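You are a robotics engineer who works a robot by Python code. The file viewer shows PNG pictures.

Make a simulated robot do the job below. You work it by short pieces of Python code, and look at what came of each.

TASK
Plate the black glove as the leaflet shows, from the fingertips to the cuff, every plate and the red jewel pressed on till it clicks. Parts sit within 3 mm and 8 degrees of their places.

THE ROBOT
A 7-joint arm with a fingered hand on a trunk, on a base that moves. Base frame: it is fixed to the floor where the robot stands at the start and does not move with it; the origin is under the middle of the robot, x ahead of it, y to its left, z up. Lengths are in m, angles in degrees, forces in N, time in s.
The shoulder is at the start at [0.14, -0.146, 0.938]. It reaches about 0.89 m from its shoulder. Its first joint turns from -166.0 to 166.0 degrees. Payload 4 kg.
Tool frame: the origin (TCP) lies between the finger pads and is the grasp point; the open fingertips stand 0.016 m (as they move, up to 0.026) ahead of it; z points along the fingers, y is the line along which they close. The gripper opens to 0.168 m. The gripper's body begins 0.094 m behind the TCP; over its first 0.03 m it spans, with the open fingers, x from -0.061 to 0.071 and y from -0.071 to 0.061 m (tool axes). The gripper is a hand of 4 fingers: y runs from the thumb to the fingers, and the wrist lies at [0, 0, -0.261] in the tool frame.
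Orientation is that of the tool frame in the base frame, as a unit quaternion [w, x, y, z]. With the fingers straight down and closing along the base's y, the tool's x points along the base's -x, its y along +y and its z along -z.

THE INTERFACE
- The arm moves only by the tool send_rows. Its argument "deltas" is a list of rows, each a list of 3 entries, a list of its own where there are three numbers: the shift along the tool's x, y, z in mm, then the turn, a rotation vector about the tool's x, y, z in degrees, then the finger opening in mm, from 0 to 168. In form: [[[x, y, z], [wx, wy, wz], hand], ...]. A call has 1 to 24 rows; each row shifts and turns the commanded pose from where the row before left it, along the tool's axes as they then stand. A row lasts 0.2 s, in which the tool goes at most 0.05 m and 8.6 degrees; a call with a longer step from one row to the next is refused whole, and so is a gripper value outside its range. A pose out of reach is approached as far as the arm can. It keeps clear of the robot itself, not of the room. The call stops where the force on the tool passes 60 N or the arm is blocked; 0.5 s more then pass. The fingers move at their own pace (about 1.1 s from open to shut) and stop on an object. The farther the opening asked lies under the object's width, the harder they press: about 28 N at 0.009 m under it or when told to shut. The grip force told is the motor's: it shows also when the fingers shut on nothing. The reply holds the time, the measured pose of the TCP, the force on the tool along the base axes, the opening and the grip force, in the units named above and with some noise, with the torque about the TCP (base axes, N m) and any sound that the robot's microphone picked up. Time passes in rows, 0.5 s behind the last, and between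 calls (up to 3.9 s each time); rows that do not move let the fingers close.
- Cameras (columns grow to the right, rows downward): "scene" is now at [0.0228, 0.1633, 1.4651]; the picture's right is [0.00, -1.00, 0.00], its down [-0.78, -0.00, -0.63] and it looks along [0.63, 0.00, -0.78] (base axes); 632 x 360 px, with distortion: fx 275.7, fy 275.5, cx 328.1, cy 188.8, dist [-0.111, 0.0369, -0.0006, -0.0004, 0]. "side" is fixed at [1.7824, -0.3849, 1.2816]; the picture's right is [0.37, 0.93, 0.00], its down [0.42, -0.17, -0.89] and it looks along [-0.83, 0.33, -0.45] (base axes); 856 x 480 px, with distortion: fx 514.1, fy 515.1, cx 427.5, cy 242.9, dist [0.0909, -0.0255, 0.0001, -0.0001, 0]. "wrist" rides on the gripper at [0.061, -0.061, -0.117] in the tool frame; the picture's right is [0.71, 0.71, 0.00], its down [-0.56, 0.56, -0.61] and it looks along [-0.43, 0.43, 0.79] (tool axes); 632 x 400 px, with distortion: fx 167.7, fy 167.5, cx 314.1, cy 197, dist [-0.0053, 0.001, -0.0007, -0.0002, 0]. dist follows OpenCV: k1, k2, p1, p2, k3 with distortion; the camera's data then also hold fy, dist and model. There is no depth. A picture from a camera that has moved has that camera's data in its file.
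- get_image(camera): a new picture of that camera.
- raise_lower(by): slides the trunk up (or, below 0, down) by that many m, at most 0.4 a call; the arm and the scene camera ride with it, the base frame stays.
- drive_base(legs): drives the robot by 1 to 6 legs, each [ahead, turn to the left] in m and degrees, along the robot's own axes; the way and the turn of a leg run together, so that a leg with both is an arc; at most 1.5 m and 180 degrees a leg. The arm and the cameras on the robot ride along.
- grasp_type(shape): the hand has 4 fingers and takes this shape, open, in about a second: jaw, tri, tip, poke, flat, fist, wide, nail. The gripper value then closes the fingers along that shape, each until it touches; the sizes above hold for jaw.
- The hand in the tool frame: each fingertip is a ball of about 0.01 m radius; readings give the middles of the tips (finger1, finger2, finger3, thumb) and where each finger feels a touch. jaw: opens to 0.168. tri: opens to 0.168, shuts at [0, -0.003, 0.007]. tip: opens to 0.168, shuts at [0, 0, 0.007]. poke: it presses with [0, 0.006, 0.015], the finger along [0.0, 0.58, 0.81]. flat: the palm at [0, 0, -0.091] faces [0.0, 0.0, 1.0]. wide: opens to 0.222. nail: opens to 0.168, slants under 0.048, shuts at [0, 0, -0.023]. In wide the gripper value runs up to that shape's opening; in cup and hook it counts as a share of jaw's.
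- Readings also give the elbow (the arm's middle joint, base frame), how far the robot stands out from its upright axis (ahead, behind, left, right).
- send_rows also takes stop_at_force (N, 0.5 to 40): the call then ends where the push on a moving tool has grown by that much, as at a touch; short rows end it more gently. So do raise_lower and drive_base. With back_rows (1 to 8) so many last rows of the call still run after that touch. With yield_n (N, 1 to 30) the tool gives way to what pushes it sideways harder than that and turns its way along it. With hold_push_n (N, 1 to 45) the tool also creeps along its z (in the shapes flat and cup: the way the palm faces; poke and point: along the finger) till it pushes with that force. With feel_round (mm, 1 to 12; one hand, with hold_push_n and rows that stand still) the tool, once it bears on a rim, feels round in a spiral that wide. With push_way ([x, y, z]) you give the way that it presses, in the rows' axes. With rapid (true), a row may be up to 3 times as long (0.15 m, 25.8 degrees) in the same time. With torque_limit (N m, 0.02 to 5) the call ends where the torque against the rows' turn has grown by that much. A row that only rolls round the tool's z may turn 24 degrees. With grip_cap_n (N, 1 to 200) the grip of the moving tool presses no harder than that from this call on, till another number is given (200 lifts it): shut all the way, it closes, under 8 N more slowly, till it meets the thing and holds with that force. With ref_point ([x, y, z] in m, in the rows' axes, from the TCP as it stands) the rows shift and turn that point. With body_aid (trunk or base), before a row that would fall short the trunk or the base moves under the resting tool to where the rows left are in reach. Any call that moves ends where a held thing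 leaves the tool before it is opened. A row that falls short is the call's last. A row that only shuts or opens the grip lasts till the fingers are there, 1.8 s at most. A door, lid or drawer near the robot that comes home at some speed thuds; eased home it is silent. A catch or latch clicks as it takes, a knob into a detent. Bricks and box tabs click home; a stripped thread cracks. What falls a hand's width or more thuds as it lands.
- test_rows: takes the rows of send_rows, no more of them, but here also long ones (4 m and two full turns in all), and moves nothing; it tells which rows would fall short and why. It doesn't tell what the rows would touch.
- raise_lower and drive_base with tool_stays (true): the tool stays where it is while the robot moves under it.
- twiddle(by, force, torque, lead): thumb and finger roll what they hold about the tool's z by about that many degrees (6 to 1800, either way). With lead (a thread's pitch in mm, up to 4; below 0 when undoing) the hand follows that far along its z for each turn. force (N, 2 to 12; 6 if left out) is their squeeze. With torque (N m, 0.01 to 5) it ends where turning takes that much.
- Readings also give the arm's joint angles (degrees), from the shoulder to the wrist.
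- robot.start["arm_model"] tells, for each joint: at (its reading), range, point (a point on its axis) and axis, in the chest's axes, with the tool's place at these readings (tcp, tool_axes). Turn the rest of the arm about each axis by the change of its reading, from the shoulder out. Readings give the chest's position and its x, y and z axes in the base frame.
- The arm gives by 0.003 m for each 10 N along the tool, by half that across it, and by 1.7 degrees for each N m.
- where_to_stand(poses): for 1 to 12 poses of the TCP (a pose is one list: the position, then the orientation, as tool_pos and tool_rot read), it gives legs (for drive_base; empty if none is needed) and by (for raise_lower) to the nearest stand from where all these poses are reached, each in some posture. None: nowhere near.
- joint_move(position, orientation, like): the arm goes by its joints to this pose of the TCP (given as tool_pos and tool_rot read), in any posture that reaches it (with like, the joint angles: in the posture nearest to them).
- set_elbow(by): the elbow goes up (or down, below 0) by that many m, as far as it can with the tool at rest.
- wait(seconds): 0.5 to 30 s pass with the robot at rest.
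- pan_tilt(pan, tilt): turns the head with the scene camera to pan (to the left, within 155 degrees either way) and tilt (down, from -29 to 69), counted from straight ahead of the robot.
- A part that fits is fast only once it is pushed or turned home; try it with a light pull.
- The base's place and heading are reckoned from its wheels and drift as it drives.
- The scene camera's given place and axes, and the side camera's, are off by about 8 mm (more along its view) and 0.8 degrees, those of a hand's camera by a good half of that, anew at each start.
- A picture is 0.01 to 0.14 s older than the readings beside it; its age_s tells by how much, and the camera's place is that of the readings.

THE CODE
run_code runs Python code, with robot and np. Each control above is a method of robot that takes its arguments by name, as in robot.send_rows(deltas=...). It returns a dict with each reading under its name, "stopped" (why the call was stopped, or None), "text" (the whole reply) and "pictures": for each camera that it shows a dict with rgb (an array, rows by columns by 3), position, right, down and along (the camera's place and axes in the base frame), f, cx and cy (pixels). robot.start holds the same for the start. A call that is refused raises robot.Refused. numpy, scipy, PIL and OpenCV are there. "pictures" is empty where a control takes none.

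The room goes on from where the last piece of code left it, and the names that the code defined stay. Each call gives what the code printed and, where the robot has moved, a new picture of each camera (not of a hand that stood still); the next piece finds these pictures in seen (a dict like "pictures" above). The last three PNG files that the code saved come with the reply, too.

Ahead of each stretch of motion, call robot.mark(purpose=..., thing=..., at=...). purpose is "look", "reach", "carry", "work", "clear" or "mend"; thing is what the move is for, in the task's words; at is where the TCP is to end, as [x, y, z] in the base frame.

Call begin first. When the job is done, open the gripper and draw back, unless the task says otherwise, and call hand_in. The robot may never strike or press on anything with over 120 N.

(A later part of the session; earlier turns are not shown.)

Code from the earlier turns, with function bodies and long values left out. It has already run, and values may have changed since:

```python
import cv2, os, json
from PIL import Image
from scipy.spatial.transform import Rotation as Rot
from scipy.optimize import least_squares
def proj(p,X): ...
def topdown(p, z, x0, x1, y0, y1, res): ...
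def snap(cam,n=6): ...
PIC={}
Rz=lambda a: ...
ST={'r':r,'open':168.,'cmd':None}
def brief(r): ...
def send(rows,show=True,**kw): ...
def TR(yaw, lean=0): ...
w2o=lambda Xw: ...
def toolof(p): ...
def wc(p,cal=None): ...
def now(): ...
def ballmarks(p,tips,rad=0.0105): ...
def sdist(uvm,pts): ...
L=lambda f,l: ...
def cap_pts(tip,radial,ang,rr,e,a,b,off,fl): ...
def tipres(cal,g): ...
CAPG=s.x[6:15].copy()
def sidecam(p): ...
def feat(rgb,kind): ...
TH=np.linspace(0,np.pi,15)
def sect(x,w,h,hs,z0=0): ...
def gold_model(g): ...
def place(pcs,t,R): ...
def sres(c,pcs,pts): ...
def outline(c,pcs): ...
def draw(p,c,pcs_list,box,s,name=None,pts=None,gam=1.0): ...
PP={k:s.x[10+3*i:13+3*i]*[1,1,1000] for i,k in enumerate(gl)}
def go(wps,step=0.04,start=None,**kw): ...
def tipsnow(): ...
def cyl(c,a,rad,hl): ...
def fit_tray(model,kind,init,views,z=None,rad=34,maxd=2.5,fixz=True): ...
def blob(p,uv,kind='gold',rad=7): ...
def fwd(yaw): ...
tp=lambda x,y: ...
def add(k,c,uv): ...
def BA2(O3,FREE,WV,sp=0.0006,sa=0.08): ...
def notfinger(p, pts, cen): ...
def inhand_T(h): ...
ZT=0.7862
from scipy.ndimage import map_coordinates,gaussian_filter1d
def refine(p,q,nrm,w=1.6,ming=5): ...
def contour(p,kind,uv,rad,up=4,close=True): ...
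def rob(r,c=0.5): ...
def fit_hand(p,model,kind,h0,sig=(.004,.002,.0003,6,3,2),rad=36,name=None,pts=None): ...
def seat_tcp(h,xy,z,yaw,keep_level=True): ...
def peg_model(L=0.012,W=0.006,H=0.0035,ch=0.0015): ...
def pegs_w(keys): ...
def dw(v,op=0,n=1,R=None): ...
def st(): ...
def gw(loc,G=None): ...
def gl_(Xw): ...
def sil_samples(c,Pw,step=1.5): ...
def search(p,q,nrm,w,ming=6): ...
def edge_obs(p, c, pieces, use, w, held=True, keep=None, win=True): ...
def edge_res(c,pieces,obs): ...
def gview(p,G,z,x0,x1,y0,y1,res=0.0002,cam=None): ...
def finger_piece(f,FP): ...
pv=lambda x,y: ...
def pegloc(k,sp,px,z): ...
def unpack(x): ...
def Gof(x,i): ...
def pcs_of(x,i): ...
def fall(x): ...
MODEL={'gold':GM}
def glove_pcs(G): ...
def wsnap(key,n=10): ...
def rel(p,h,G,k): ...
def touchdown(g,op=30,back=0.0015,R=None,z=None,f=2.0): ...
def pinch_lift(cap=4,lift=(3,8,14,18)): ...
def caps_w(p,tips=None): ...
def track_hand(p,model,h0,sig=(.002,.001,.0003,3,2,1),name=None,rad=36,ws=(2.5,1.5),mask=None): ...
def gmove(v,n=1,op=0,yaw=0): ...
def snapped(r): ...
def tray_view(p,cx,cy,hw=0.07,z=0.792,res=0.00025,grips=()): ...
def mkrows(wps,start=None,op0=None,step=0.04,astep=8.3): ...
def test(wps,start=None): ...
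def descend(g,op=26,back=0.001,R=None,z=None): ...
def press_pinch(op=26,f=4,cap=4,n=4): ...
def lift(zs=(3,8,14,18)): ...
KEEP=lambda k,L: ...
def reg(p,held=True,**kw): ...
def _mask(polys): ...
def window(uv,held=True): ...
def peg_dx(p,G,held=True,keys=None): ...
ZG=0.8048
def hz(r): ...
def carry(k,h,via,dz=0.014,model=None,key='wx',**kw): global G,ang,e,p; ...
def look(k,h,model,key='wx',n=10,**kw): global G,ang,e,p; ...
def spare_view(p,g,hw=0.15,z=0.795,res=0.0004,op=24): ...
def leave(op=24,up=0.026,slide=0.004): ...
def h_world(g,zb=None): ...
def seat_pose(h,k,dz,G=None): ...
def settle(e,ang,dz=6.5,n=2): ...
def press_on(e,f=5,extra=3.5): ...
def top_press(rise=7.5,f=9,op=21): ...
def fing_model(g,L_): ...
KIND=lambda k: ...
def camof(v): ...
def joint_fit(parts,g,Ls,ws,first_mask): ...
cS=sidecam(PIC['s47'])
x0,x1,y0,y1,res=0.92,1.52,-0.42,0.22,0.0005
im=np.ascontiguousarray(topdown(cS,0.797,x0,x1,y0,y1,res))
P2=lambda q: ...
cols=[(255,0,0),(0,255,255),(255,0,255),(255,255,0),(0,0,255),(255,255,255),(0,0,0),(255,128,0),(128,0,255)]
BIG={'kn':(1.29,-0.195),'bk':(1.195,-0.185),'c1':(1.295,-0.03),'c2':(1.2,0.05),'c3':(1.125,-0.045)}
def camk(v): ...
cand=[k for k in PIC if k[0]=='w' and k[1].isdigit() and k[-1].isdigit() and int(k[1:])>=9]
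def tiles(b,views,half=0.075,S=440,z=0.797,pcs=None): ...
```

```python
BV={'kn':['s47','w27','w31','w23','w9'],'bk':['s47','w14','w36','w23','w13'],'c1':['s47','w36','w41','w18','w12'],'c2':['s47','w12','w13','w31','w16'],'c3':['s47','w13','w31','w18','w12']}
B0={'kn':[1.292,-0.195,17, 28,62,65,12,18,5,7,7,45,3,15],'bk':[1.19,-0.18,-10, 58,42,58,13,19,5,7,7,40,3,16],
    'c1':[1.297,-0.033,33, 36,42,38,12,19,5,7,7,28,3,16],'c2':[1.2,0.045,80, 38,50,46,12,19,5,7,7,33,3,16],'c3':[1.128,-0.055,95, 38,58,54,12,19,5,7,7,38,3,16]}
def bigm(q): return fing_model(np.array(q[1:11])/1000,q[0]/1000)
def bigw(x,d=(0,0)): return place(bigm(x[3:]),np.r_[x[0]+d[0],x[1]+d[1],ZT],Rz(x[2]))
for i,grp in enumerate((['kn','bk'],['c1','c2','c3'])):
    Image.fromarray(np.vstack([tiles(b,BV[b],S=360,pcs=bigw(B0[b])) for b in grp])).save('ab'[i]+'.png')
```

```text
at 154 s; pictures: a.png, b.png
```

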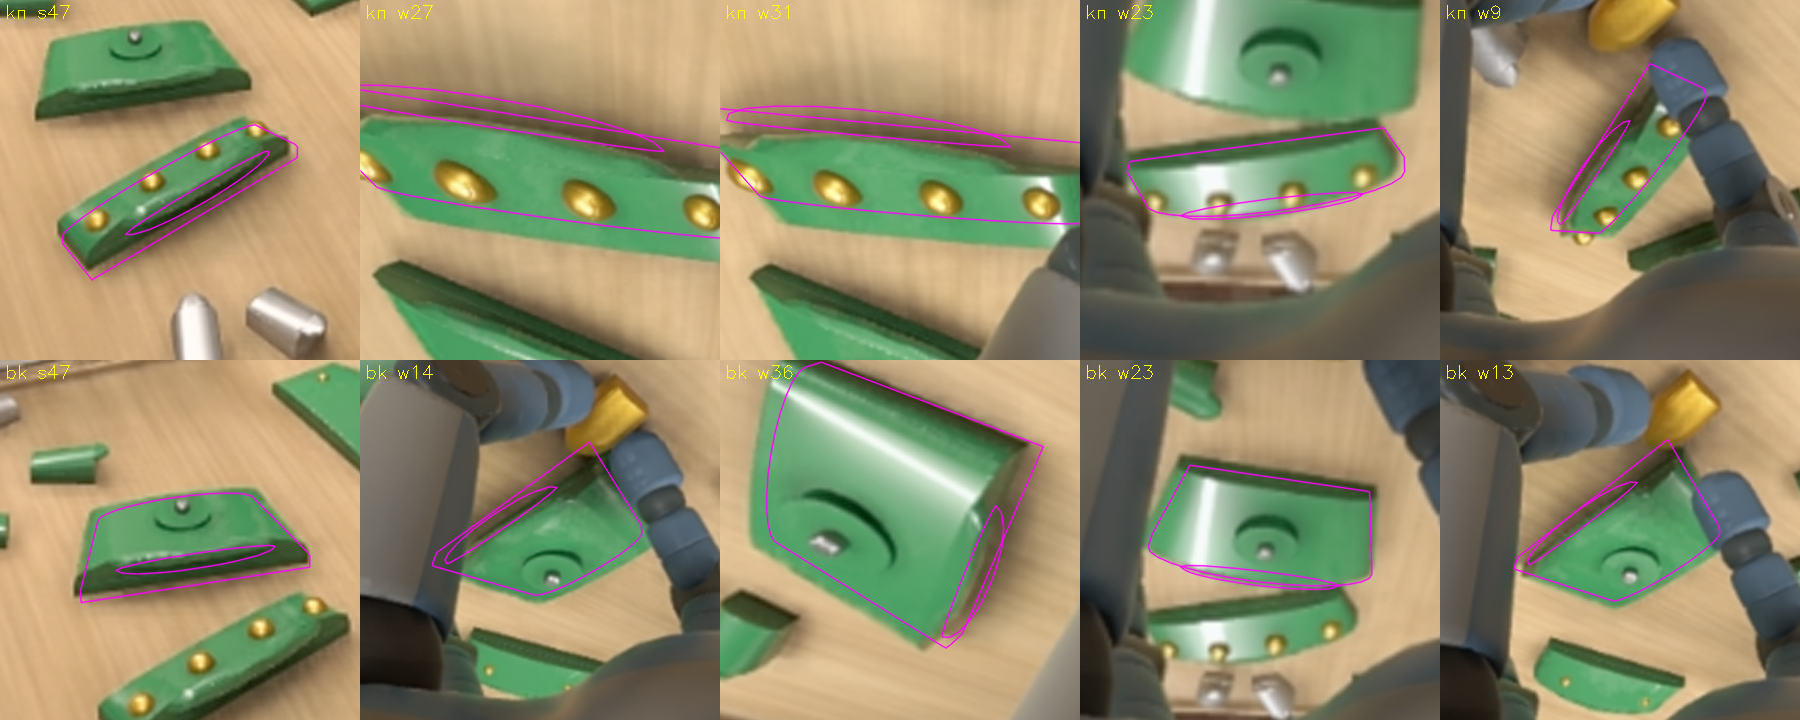

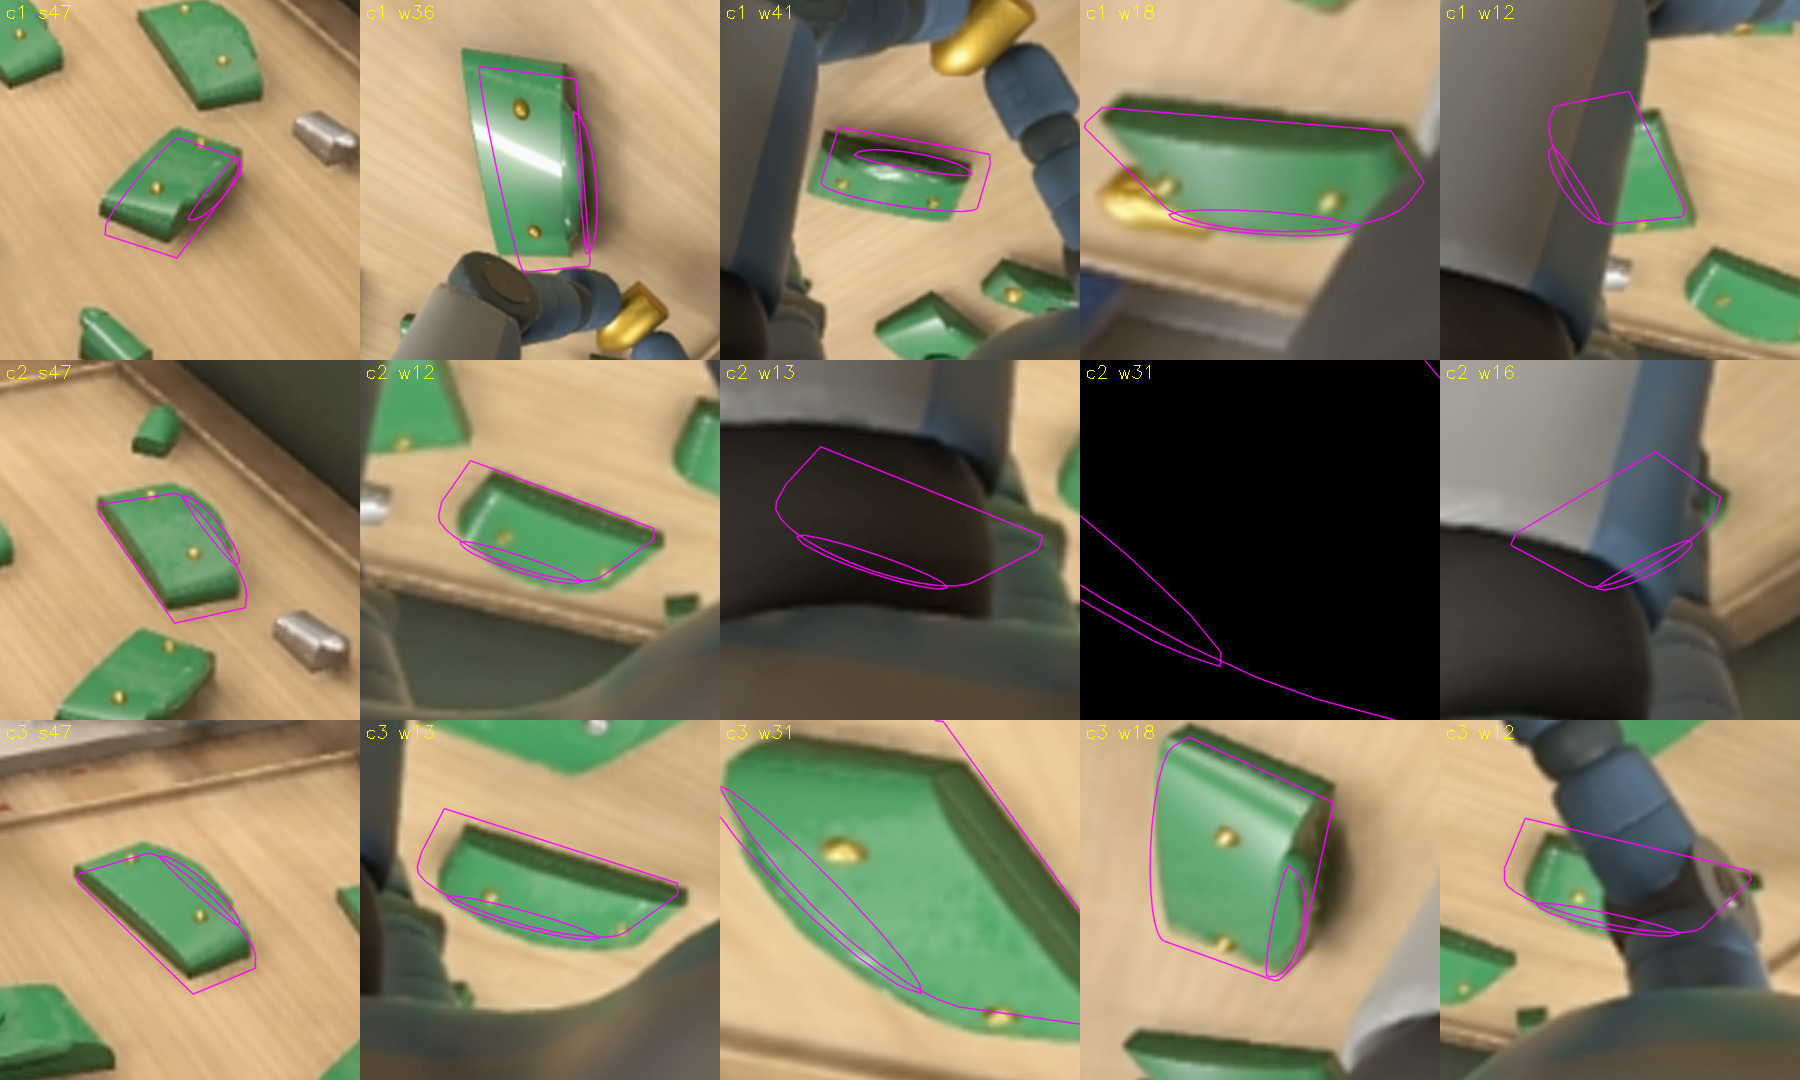

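```python
def gcont(c,pcs,kind='green',out='wood',margin=12):
    uv=proj(c,np.vstack(pcs));H,W=c['rgb'].shape[:2]
    x0,y0=np.clip(uv.min(0)-margin,0,[W,H]).astype(int);x1,y1=np.clip(uv.max(0)+margin,0,[W,H]).astype(int);up=4
    F=cv2.resize(feat(c['rgb'][y0:y1,x0:x1],kind),None,fx=up,fy=up,interpolation=cv2.INTER_CUBIC);m=(F>0).astype(np.uint8)
    m=cv2.morphologyEx(m,cv2.MORPH_CLOSE,np.ones((5,5),np.uint8))
    cs,_=cv2.findContours(m,cv2.RETR_EXTERNAL,cv2.CHAIN_APPROX_NONE);Q=[];N=[]
    for q in cs:
        if cv2.contourArea(q)<300: continue
        q=(q[::4,0]+0.5)/up-0.5+[x0,y0]
        if (sres(c,pcs,q)<3).mean()<0.3: continue
        sm=gaussian_filter1d(q,1.5,axis=0,mode='wrap');tg=np.roll(sm,-1,0)-np.roll(sm,1,0);tg/=np.linalg.norm(tg,axis=1,keepdims=True)+1e-9;n=np.c_[-tg[:,1],tg[:,0]]
        if cv2.contourArea(q.astype(np.float32),True)>0: n=-n
        o=np.clip(np.round(q+2.5*n).astype(int),0,[W-1,H-1]);col=c['rgb'][o[:,1],o[:,0]].astype(float)
        ok=(q[:,0]>x0+1)&(q[:,0]<x1-2)&(q[:,1]>y0+1)&(q[:,1]<y1-2)
        if out=='wood': ok&=(col[:,0]>col[:,1]*1.08)&(col[:,1]>col[:,2]*1.15)&(col[:,0]>70)&(col[:,2]>0.4*col[:,0])
        e,o2=search(c,q[ok],n[ok],1.5);Q.append(e[o2])
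    return np.vstack(Q)
BV={'kn':['s47','w27','w31','w23','w9'],'bk':['s47','w14','w36','w23','w13'],'c1':['s47','w36','w41','w18','w12'],'c2':['s47','w12'],'c3':['s47','w13','w31','w18','w12']}
BF={}
for b in B0:
    cs=[camk(v) for v in BV[b]];x0_=np.array(B0[b],float)
    if b=='c2': x0_[3:]=(BF['c1'][3:]+np.array(B0['c3'][3:]))/2
    x=np.r_[x0_,np.zeros(2*len(cs))];xs=np.r_[.001,.001,1,np.ones(11),np.full(2*len(cs),.001)]
    for cs_ in (3,1,0.5):
        pts=[gcont(c,bigw(x[:14],x[14+2*i:16+2*i])) for i,c in enumerate(cs)]
        f_=lambda x:np.r_[np.concatenate([rob(sres(c,bigw(x[:14],x[14+2*i:16+2*i]),pts[i]),cs_) for i,c in enumerate(cs)]),x[14:]/0.001,(x[3:14]-x0_[3:])/4]
        s=least_squares(f_,x,x_scale=xs,max_nfev=25);x=s.x
    BF[b]=x[:14];print(b,x[:3].round(4),x[3:14].round(1),(x[14:]*1000).round(1),np.median(np.abs(s.fun)).round(2))
def pad(im,w): return np.hstack([im,np.zeros((im.shape[0],w-im.shape[1],3),np.uint8)])
for i,grp in enumerate((['kn','bk'],['c1','c2','c3'])):
    Image.fromarray(np.vstack([pad(tiles(b,BV[b],S=360,pcs=bigw(BF[b])),1800) for b in grp])).save('ab'[i]+'.png')
```

```text
kn [ 1.2854 -0.1996 16.9203] [28.2 58.7 61.1 12.8 12.3  8.1 11.9  8.8 47.8  3.3 16.3] [ 1.3  1.2  0.2 -1.9 -1.3 -0.6 -0.5  0.7  0.4  0.6] 0.22
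bk [  1.184   -0.1803 -10.987 ] [57.1 45.1 58.6 12.4 21.7  7.8  8.3 11.3 46.5  0.9 25.3] [ 1.2  0.1 -1.6  0.6  0.9 -0.7 -0.3 -0.1 -0.2  0.1] 0.16
c1 [ 1.2875 -0.0302 28.8606] [37.2 39.3 37.3 12.3 20.7  7.2  8.4  7.2 30.   4.8 17.5] [ 0.7  0.3  0.4 -1.1 -0.7  0.4 -0.1 -0.2 -0.2  0.6] 0.12
c2 [ 1.1916  0.0476 79.3919] [38.  48.3 45.5 12.1 21.4  5.2  8.1  7.5 32.2  5.8 16.1] [ 0.5 -0.  -0.5  0. ] 0.09
c3 [ 1.118  -0.0537 96.6006] [37.  55.3 53.6 11.5 22.2  6.9  7.6  9.1 35.3  5.9 16.4] [ 0.9  0.6 -0.4  2.  -0.4 -2.   0.3 -1.3 -0.3  0.7] 0.14
at 154 s; pictures: a.png, b.png
```

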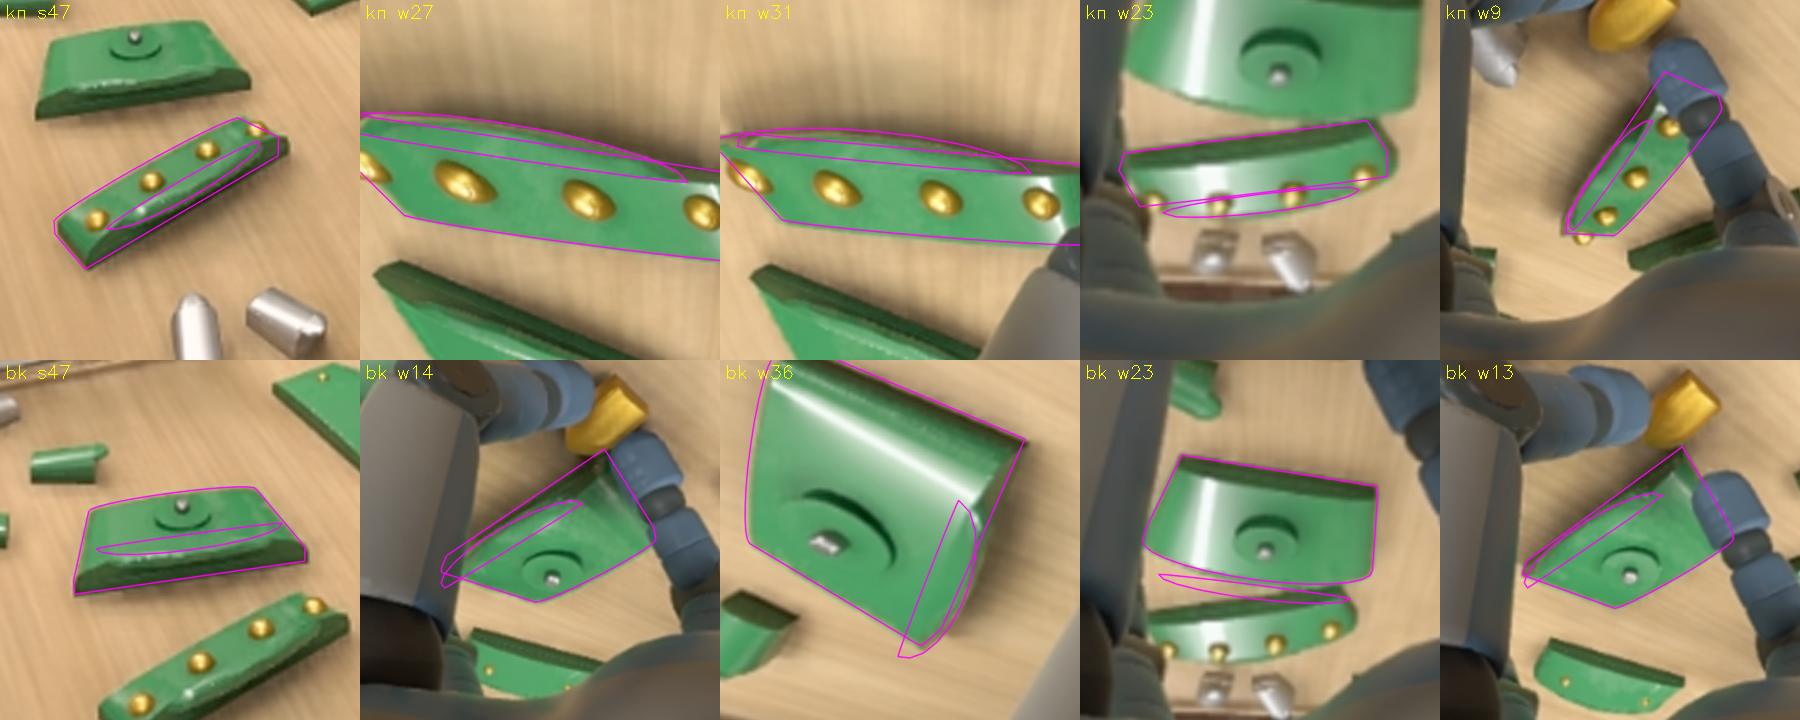

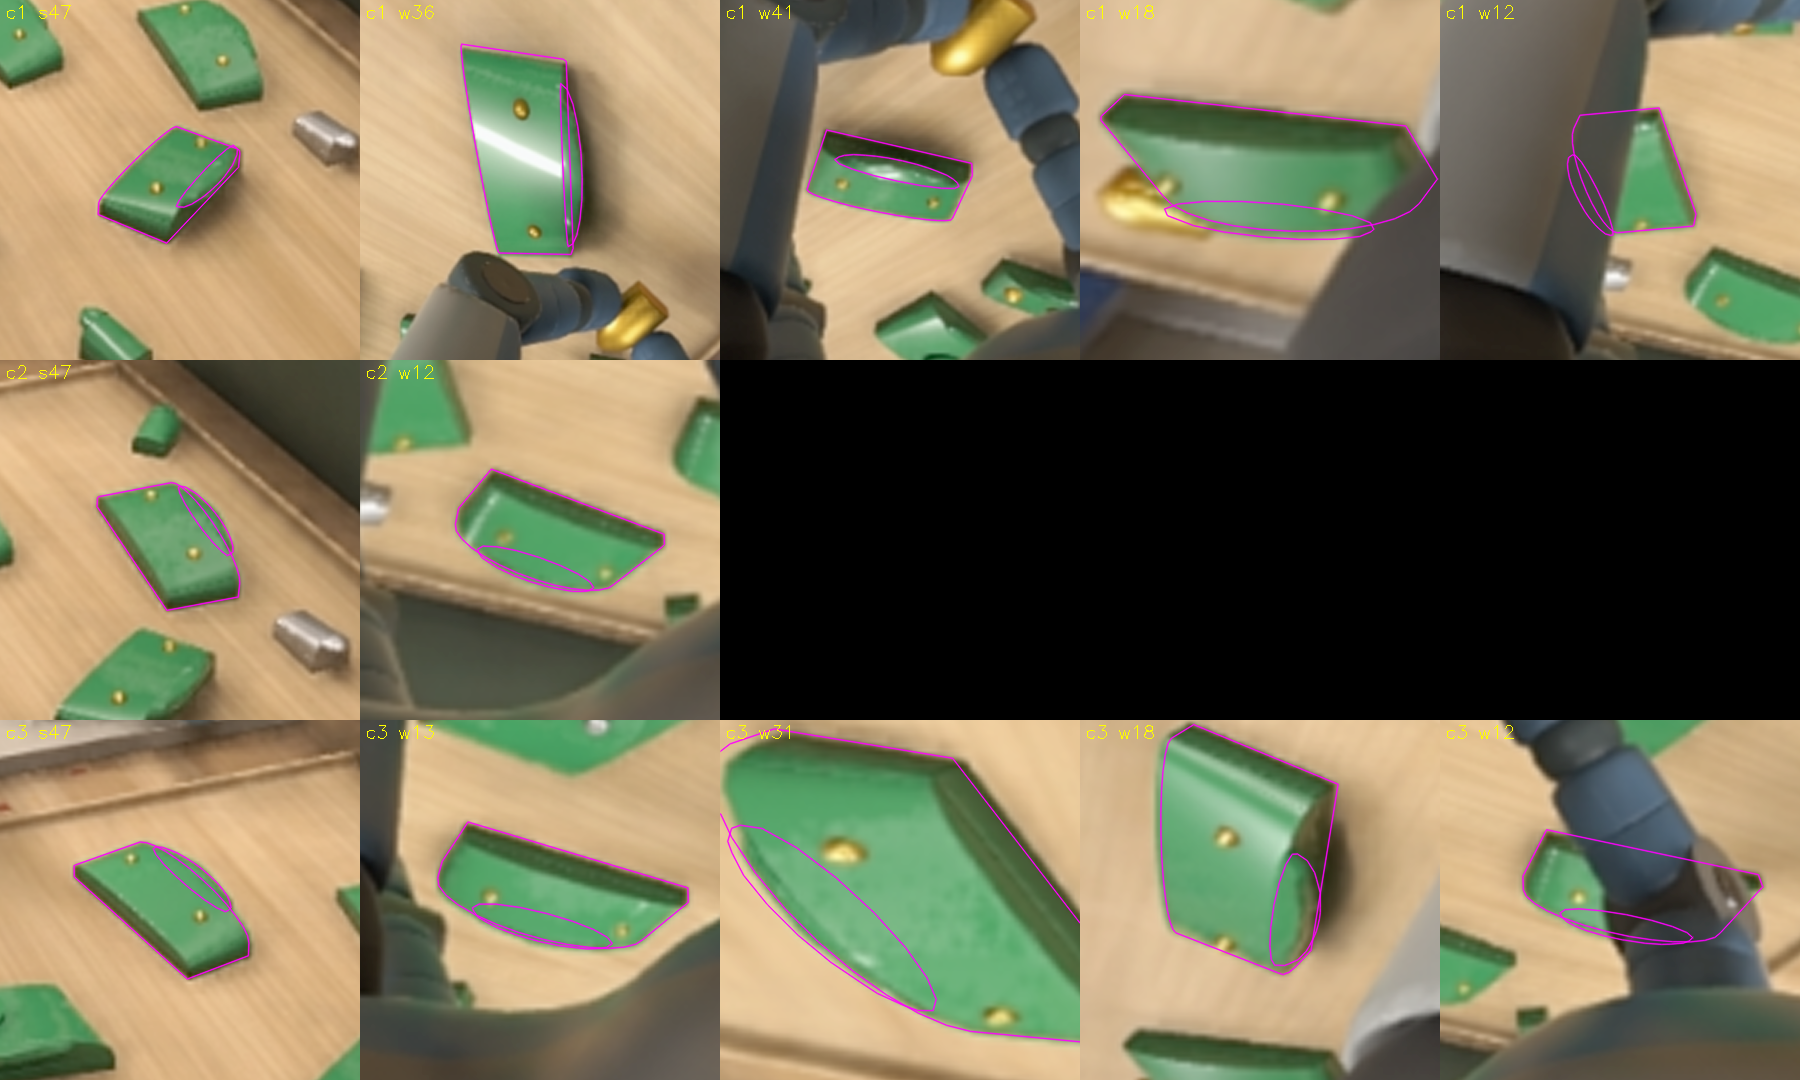

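```python
for b in B0:
    cs=[camk(v) for v in BV[b]];x0_=BF[b].copy();x0_[6:]=[12.2,21,7.3,8,7.3,0.72*x0_[5],4.5,17]
    if b=='kn': x0_[4:6]=[60,63]
    x=np.r_[x0_,np.zeros(2*len(cs))];xs=np.r_[.001,.001,1,np.ones(11),np.full(2*len(cs),.001)]
    for cs_ in (2,1,0.5):
        pts=[gcont(c,bigw(x[:14],x[14+2*i:16+2*i])) for i,c in enumerate(cs)]
        f_=lambda x:np.r_[np.concatenate([rob(sres(c,bigw(x[:14],x[14+2*i:16+2*i]),pts[i]),cs_) for i,c in enumerate(cs)]),x[14:]/0.001,(x[3:14]-x0_[3:])/np.r_[4,4,4,.4,.4,.4,.4,.2,.7,.2,.2]]
        s=least_squares(f_,x,x_scale=xs,max_nfev=25);x=s.x
    BF[b]=x[:14];print(b,x[:3].round(4),x[3:14].round(1),(x[14:]*1000).round(1),np.median(np.abs(s.fun)).round(2))
for i,grp in enumerate((['kn','bk'],)):
    Image.fromarray(np.vstack([pad(tiles(b,BV[b],S=360,pcs=bigw(BF[b])),1800) for b in grp])).save('ab'[i]+'.png')
print(tipsnow().round(4), ST['r']['fingertips'],CAPG)
```

```text
kn [ 1.2851 -0.1984 16.8498] [29.9 59.  63.  11.8 21.   7.1  8.1  7.6 43.7  4.5 16.8] [ 0.8  0.9  0.4 -1.9 -1.  -0.8 -0.5  1.2  0.2  0.6] 0.23
bk [  1.184   -0.1802 -10.9237] [57.8 45.1 58.9 12.  21.2  7.3  8.1  7.5 42.3  4.6 17. ] [ 1.   0.2 -1.7  1.   0.9 -1.4  0.1 -0.3 -0.3  0.4] 0.15
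c1 [ 1.2876 -0.0301 28.8069] [37.6 39.3 37.4 12.2 21.1  7.3  8.1  7.3 26.9  4.6 17.1] [ 0.6  0.3  0.3 -1.1 -0.9  0.3  0.1 -0.1 -0.2  0.6] 0.12
c2 [ 1.1918  0.0474 79.4427] [37.9 47.8 45.4 12.2 21.   7.3  8.   7.3 32.6  4.5 17. ] [ 0.5 -0.  -0.5  0. ] 0.11
c3 [ 1.1179 -0.0535 96.5873] [37.5 55.2 53.6 11.9 21.3  7.2  8.   7.4 37.9  4.6 17.1] [ 0.9  0.5 -0.3  2.  -0.5 -1.9  0.2 -1.1 -0.3  0.6] 0.19
[[ 0.1066 -0.0009 -0.0006]
 [-0.0002  0.0116  0.0049]
 [-0.1076 -0.0008 -0.0005]
 [-0.0002 -0.0115  0.005 ]] [[0.1075, 0.0005, -0.0004], [0.0003, 0.0114, 0.0058], [-0.1076, -0.0001, 0.0], [-0.0003, -0.0103, 0.0053]] [ 0.0118  0.0091  0.0082  0.0181  0.0025  0.0003 -0.0312 -0.0638  0.0168]
at 154 s; pictures: scene, wrist, side, a.png
```

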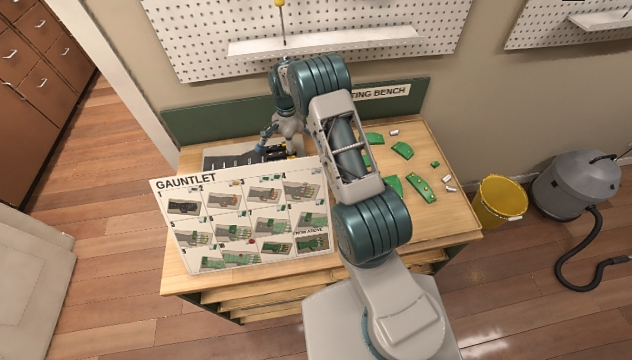

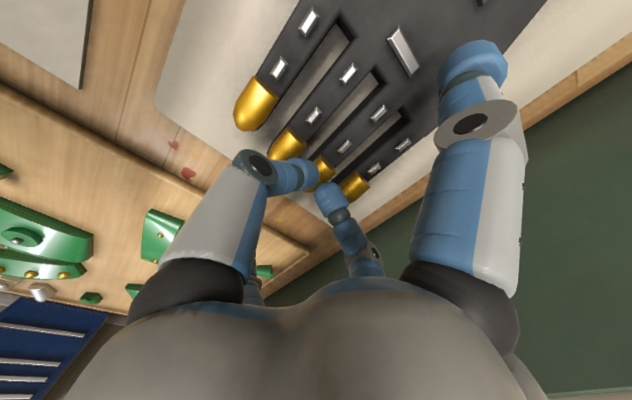

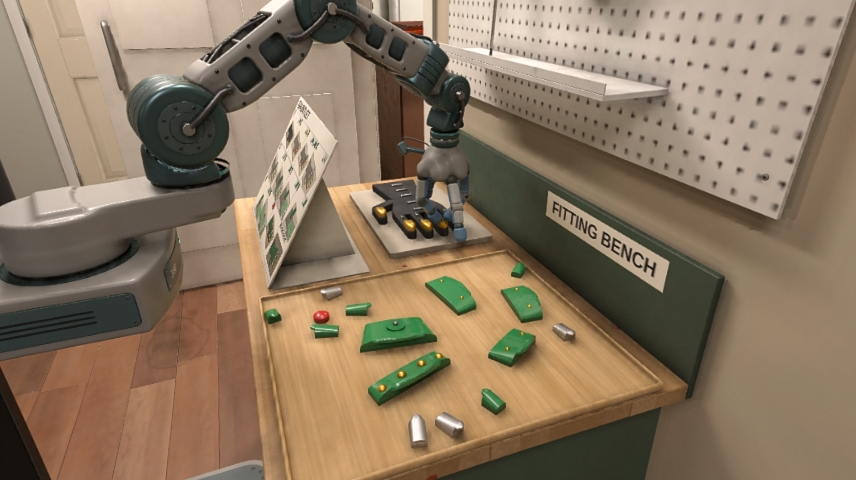

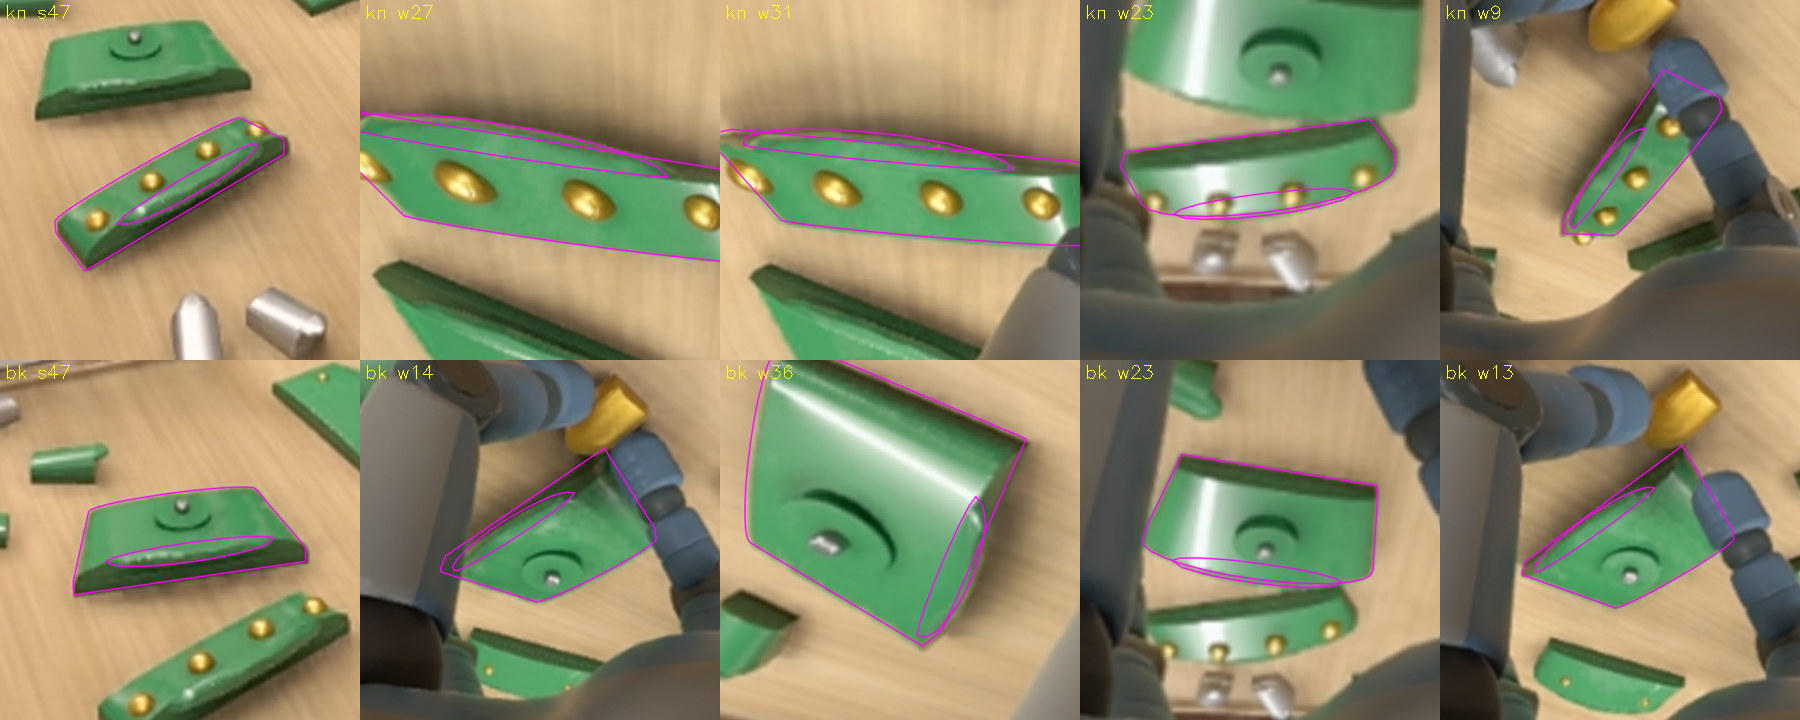

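```python
from scipy.spatial import ConvexHull,cKDTree
def sph(c,r,n=200):
    i=np.arange(n)+.5;ph=np.arccos(1-2*i/n);th=np.pi*(1+5**.5)*i
    return np.array(c)+np.c_[np.cos(th)*np.sin(ph),np.sin(th)*np.sin(ph),np.cos(ph)]*r
def dense(q,st_=0.001):
    H=ConvexHull(q);out=[]
    for s_ in H.simplices:
        a,b,c=q[s_];n=int(max(np.linalg.norm(a-b),np.linalg.norm(a-c),np.linalg.norm(b-c))/st_/1.5)+1
        u,v=np.meshgrid(np.linspace(0,1,n+1),np.linspace(0,1,n+1));k=u+v<=1;out.append(a+u[k][:,None]*(b-a)+v[k][:,None]*(c-a))
    o=np.vstack(out);return o[np.unique(np.round(o/st_).astype(int),axis=0,return_index=True)[1]],H.equations
STUD={'kn':[sph([0,y,z],0.0052) for y,z in((-.050,.0145),(-.0167,.018),(.0167,.018),(.050,.0145))],
      'bk':[cyl_ for cyl_ in [np.vstack([np.c_[0.013*np.cos(TH*2),0.013*np.sin(TH*2),np.full(15,z)] for z in(0.015,0.0205)]),np.vstack([np.c_[0.003*np.cos(TH*2),0.003*np.sin(TH*2),np.full(15,z)] for z in(0.02,0.0255)])]]}
for b in('c1','c2','c3'): STUD[b]=[sph([0,s_*0.6*BF[b][4]/1000,0.0155],0.003) for s_ in(-1,1)]
MKEY={'m_a':'L','m_b':'L','m_r':'S','m_near':'S','m_far':'S','s_r1':'P','s_r2':'P','s_l':'P','s_far':'P'}
OBS={}
def setobs(k,pcs):
    d=[dense(q) for q in pcs];OBS[k]=(cKDTree(np.vstack([q[0] for q in d])),[q[1] for q in d])
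for b in BF: setobs(b,place(bigm(BF[b][3:])+STUD[b],np.r_[BF[b][:2],ZT],Rz(BF[b][2])))
for k in MKEY: setobs(k,place(MODEL[MKEY[k]],np.r_[PP[k][:2],ZT],Rz(PP[k][2])))
setobs('jewel',[sph([1.092,-0.277,ZT+0.004],np.array([.011,.011,.008]))])
BR=Rz(-2.85);BO=np.array([1.056,-0.3615,0])   # bench axes, origin on the inner side of the front rim
def fixed_d(X):
    u,v,z=(X-BO)@BR;out={}
    def box(lo,hi):
        q=np.maximum(np.array(lo)-[u,v,z],np.array([u,v,z])-hi);return np.linalg.norm(np.maximum(q,0))+min(q.max(),0)
    U0,U1,V1=-0.054,0.362,0.490
    out['floor']=box([U0,0,0.7],[U1,V1,ZT]);zr=ZT+0.0065
    out['rim']=min(box([U0-.008,-.008,.7],[U1+.008,0,zr]),box([U0-.008,V1,.7],[U1+.008,V1+.008,zr]),box([U0-.008,0,.7],[U0,V1,zr]),box([U1,0,.7],[U1+.008,V1,zr]))
    out['bench']=box([-0.8,-0.027,0.7],[U1+0.03,0.6,0.780]);out['wall']=box([-1,0.533,0],[U1+.03,1,2]);return out
def clear(X,r=0.0112,skip=()):
    d=fixed_d(X)
    for k,(t,eq) in OBS.items():
        if k in skip: continue
        dd=t.query(X)[0]
        if any((e[:,:3]@X+e[:,3]).max()<0 for e in eq): dd=-dd
        d[k]=dd
    k=min(d,key=d.get);return round((d[k]-r)*1000,1),k
def spare_clear(xy,yaw,lean,skip=(),z=None,sag=True):
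    R=TR(yaw,lean);T=np.r_[xy[:2],(ZG if z is None else z)-0.0066]-R@[0,0,0.0066];o=[]
    for sg in(-1,1): o.append(min(clear(T+R@[sg*a,0,b],skip=skip) for a,b in ((0.124,-0.011),(0.116,-0.005),(0.107,-0.0005))[:3 if sag else 1]))
    return o
# check the rims against the picture
im=np.ascontiguousarray(topdown(cS,0.7927,x0,x1,y0,y1,res))
cv2.polylines(im,[np.array([P2(BO+BR@[u,v,0]) for u,v in((-0.054,0),(0.362,0),(0.362,.49),(-0.054,.49))])],True,(255,0,255),1);Image.fromarray(im).save('a.png')
for k in MKEY:
    g=PP[k];print(k,g.round(3))
    for sk in (0,-5,5,-10,10,-15,15):
        best=max(((min(q[0] for q in spare_clear(g,g[2]+sk,ln,(k,))),-abs(ln),ln) for ln in range(-12,13)),key=lambda t:(min(t[0],1.5),t[1]))
        print('   skew',sk,'lean',best[2],spare_clear(g,g[2]+sk,best[2],(k,)))
        if sk==0 and best[2]==0 and best[0]>1: break
```

```text
m_a [ 1.097 -0.218 66.166]
   skew 0 lean 0 [(np.float64(7.9), 'floor'), (np.float64(7.9), 'floor')]
m_b [   1.136   -0.278 -109.082]
   skew 0 lean 5 [(np.float64(-2.8), 'rim'), (-3.2, 'bk')]
   skew -5 lean 6 [(np.float64(-6.3), 'rim'), (-5.8, 'bk')]
   skew 5 lean 4 [(np.float64(0.0), 'rim'), (0.6, 'bk')]
   skew -10 lean 5 [(np.float64(-7.8), 'rim'), (-6.9, 'bk')]
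   skew 10 lean 3 [(np.float64(2.2), 'rim'), (2.0, 'bk')]
   skew -15 lean 4 [(np.float64(-6.1), 'rim'), (-4.8, 'bk')]
   skew 15 lean 0 [(np.float64(6.0), 'rim'), (3.5, 'bk')]
m_r [  1.379  -0.116 199.437]
   skew 0 lean -6 [(1.5, 'kn'), (np.float64(11.0), 'bench')]
   skew -5 lean -6 [(2.3, 'kn'), (np.float64(13.5), 'bench')]
   skew 5 lean -6 [(1.6, 'kn'), (np.float64(8.1), 'bench')]
   skew -10 lean -2 [(2.0, 'kn'), (np.float64(20.1), 'bench')]
   skew 10 lean -7 [(1.6, 'kn'), (np.float64(3.7), 'bench')]
   skew -15 lean 0 [(5.1, 'kn'), (np.float64(23.8), 'bench')]
   skew 15 lean -7 [(0.5, 'kn'), (np.float64(1.4), 'bench')]
m_near [ 1.056 -0.35   7.008]
   skew 0 lean 0 [(np.float64(7.9), 'floor'), (np.float64(14.1), 'bench')]
m_far [  1.097   0.1   129.352]
   skew 0 lean -12 [(np.float64(-28.5), 'wall'), (np.float64(-14.5), 'floor')]
   skew -5 lean -12 [(np.float64(-35.0), 'wall'), (np.float64(-14.5), 'floor')]
   skew 5 lean -12 [(np.float64(-21.2), 'wall'), (np.float64(-14.5), 'floor')]
   skew -10 lean -12 [(np.float64(-40.9), 'wall'), (np.float64(-14.5), 'floor')]
   skew 10 lean -11 [(np.float64(-13.9), 'wall'), (np.float64(-12.6), 'floor')]
   skew -15 lean -12 [(np.float64(-45.9), 'wall'), (np.float64(-14.5), 'floor')]
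   skew 15 lean -1 [(np.float64(-8.3), 'wall'), (-8.0, 'c2')]
s_r1 [ 1.387 -0.184 22.877]
   skew 0 lean 8 [(np.float64(16.6), 'bench'), (2.7, 'kn')]
   skew -5 lean 9 [(np.float64(19.4), 'bench'), (1.7, 'kn')]
   skew 5 lean 5 [(np.float64(15.7), 'bench'), (2.4, 'kn')]
   skew -10 lean 8 [(np.float64(22.8), 'bench'), (1.8, 'kn')]
   skew 10 lean 7 [(np.float64(9.2), 'bench'), (1.9, 'kn')]
   skew -15 lean 6 [(np.float64(26.3), 'bench'), (2.9, 'kn')]
   skew 15 lean 7 [(np.float64(5.0), 'bench'), (1.8, 'kn')]
s_r2 [  1.386  -0.226 163.171]
   skew 0 lean -6 [(1.7, 'kn'), (np.float64(26.4), 'bench')]
   skew -5 lean -8 [(2.1, 'kn'), (np.float64(22.4), 'bench')]
   skew 5 lean -7 [(2.6, 'kn'), (np.float64(27.4), 'bench')]
   skew -10 lean -8 [(1.9, 'kn'), (np.float64(19.2), 'bench')]
   skew 10 lean -8 [(1.6, 'kn'), (np.float64(27.7), 'bench')]
   skew -15 lean -8 [(2.6, 'kn'), (np.float64(15.3), 'bench')]
   skew 15 lean -7 [(2.2, 'kn'), (np.float64(28.6), 'bench')]
s_l [  1.027  -0.243 -74.438]
   skew 0 lean -3 [(-0.7, 'm_near'), (np.float64(-1.5), 'rim')]
   skew -5 lean -2 [(-0.6, 'm_near'), (np.float64(-2.3), 'rim')]
   skew 5 lean -6 [(2.4, 'm_near'), (np.float64(2.9), 'bench')]
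   skew -10 lean -1 [(0.3, 'm_near'), (np.float64(0.1), 'rim')]
   skew 10 lean -5 [(1.5, 'm_near'), (np.float64(4.7), 'bench')]
   skew -15 lean 0 [(np.float64(5.2), 'rim'), (np.float64(6.8), 'rim')]
   skew 15 lean -1 [(1.7, 'm_near'), (np.float64(12.2), 'bench')]
s_far [1.288 0.063 0.516]
   skew 0 lean 5 [(np.float64(-1.5), 'floor'), (-2.3, 'c2')]
   skew -5 lean 6 [(np.float64(-3.3), 'floor'), (-1.8, 'c2')]
   skew 5 lean 5 [(np.float64(-1.5), 'floor'), (-0.4, 'c2')]
   skew -10 lean 4 [(np.float64(0.4), 'floor'), (-1.1, 'c2')]
   skew 10 lean 4 [(np.float64(0.4), 'floor'), (-0.3, 'c2')]
   skew -15 lean 0 [(np.float64(7.9), 'floor'), (4.2, 'c2')]
   skew 15 lean 4 [(np.float64(0.4), 'floor'), (1.5, 'c2')]
at 154 s; pictures: a.png
```

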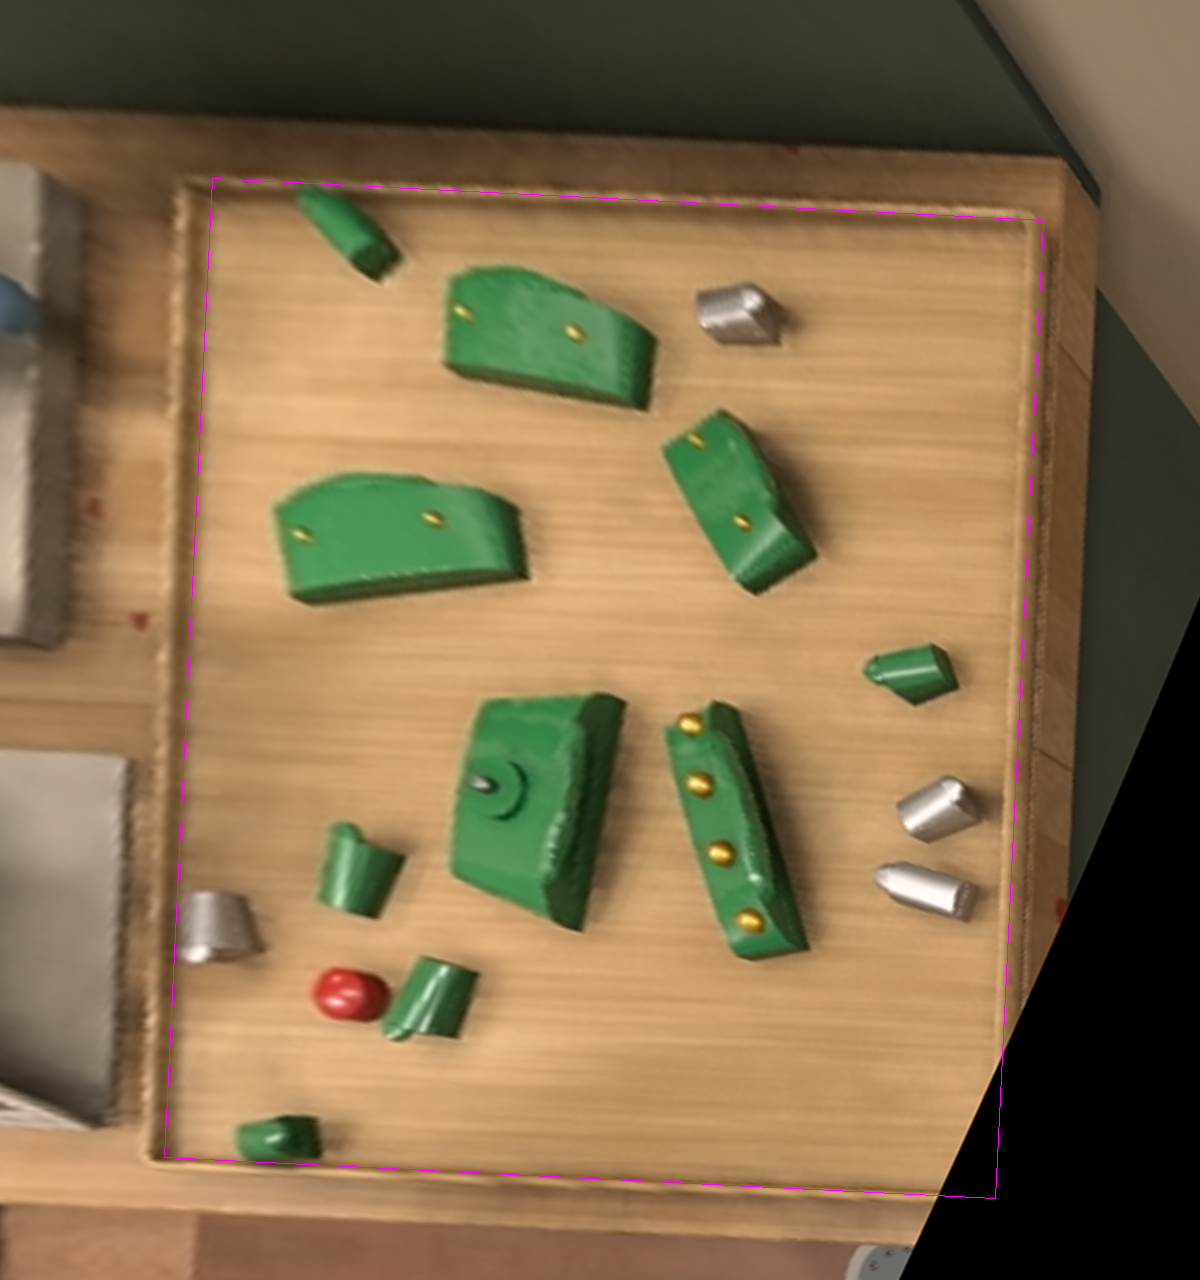

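```python
from scipy.interpolate import PchipInterpolator
def yaw_of(R): return np.degrees(np.arctan2(-R[1,0],-R[0,0]))
def flow(pts,R0,R1,turn,op,step=0.04,astep=8.2,r0=0.0,r1=1.0):
    # smooth path through pts; the tool turns by 'turn' degrees about the vertical from R0 to R1 on the way
    pts=np.array(pts,float);s=np.r_[0,np.cumsum(np.linalg.norm(np.diff(pts,axis=0),axis=1))];S=PchipInterpolator(s/s[-1],pts)
    rest=Rot.from_matrix((Rz(turn)@R0).T@R1).as_rotvec();assert np.degrees(np.linalg.norm(rest))<60
    n=2
    while True:
        u=np.linspace(0,1,n+1);e_=0.6*u+0.4*(u*u*(3-2*u));P_=S(e_);k=np.clip((u-r0)/(r1-r0),0,1)
        Rs=[Rz(turn*a)@R0@Rot.from_rotvec(rest*a).as_matrix() for a in k]
        if np.linalg.norm(np.diff(P_,axis=0),axis=1).max()<=step and max(np.degrees(Rot.from_matrix(a.T@b).magnitude()) for a,b in zip(Rs,Rs[1:]))<=astep: break
        n+=1
    return [(P_[i],Rs[i],op,0.05) for i in range(1,n+1)]
def gripT(g,skew=0,lean=0,back=0.0,z=None):
    R=TR(g[2]+skew,lean);return np.r_[g[:2],(ZG if z is None else z)-0.0066]-R@[0,0,0.0066]-back*fwd(g[2]),R
g=PP['m_r'];T,R1=gripT(g,-9,-3.5)
robot.mark(purpose='clear',thing='gold fingertip plate (ring finger)',at=(st()+[0,0,0.018]).tolist())
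p0=st();R0=ST['R']
r=go([(p0+[0,0,0.004],R0,24),(p0+[0.004,-0.002,0.016],R0,24)])
robot.mark(purpose='reach',thing='short green finger plate',at=T.tolist())
p0=st();R0=ST['R'];turn=(g[2]-9-360)-yaw_of(R0)
r=go(flow([p0,[0.98,-0.02,0.864],[1.10,-0.065,0.865],[1.30,-0.105,0.858],T+[0,0,0.026]],R0,R1,turn,26))
p=wsnap('w47');c=wc(p);g2,im=fit_tray(MODEL['S'],'green',g,[c]);Image.fromarray(im).save('a.png')
```

```text
t 154.9 p [0.8929 0.0346 0.8562] yaw -5.3 z [-0.052  0.002 -0.999] F [-0.8, -0.4, -0.3] T [0.03, -0.02, -0.02] w 0.0224 g 0.0 q [-15.3, 1.9, 47.5, 79.2, -4.8, 52.7, 19.4] chest z 1.1092 ["joints allow a turn about the tool's z of: [160.0, -200.0]"]
  cam-pose [0.8937 0.0333 0.8561] err mm [ 0.7 -1.1 -0.9] deg [-0.07  0.04 -0.05] rows 2
t 159.6 p [ 1.3775 -0.1168  0.8307] yaw -169.8 z [-0.061 -0.013 -0.998] F [0.1, -0.1, -0.1] T [-0.02, 0.04, 0.01] w 0.0251 g 0.0 q [8.3, 35.5, 47.9, 84.5, -2.7, 50.8, 125.0] chest z 1.1092 ["joints allow a turn about the tool's z of: [50.0, -310.0]"]
  cam-pose [ 1.3771 -0.1159  0.8312] err mm [-1.9  0.   0.5] deg [-0.24 -0.01 -0.29] rows 21
fit [  1.3771  -0.1156 199.8139] med res 0.18
at 160 s; pictures: scene, wrist, side, a.png
```

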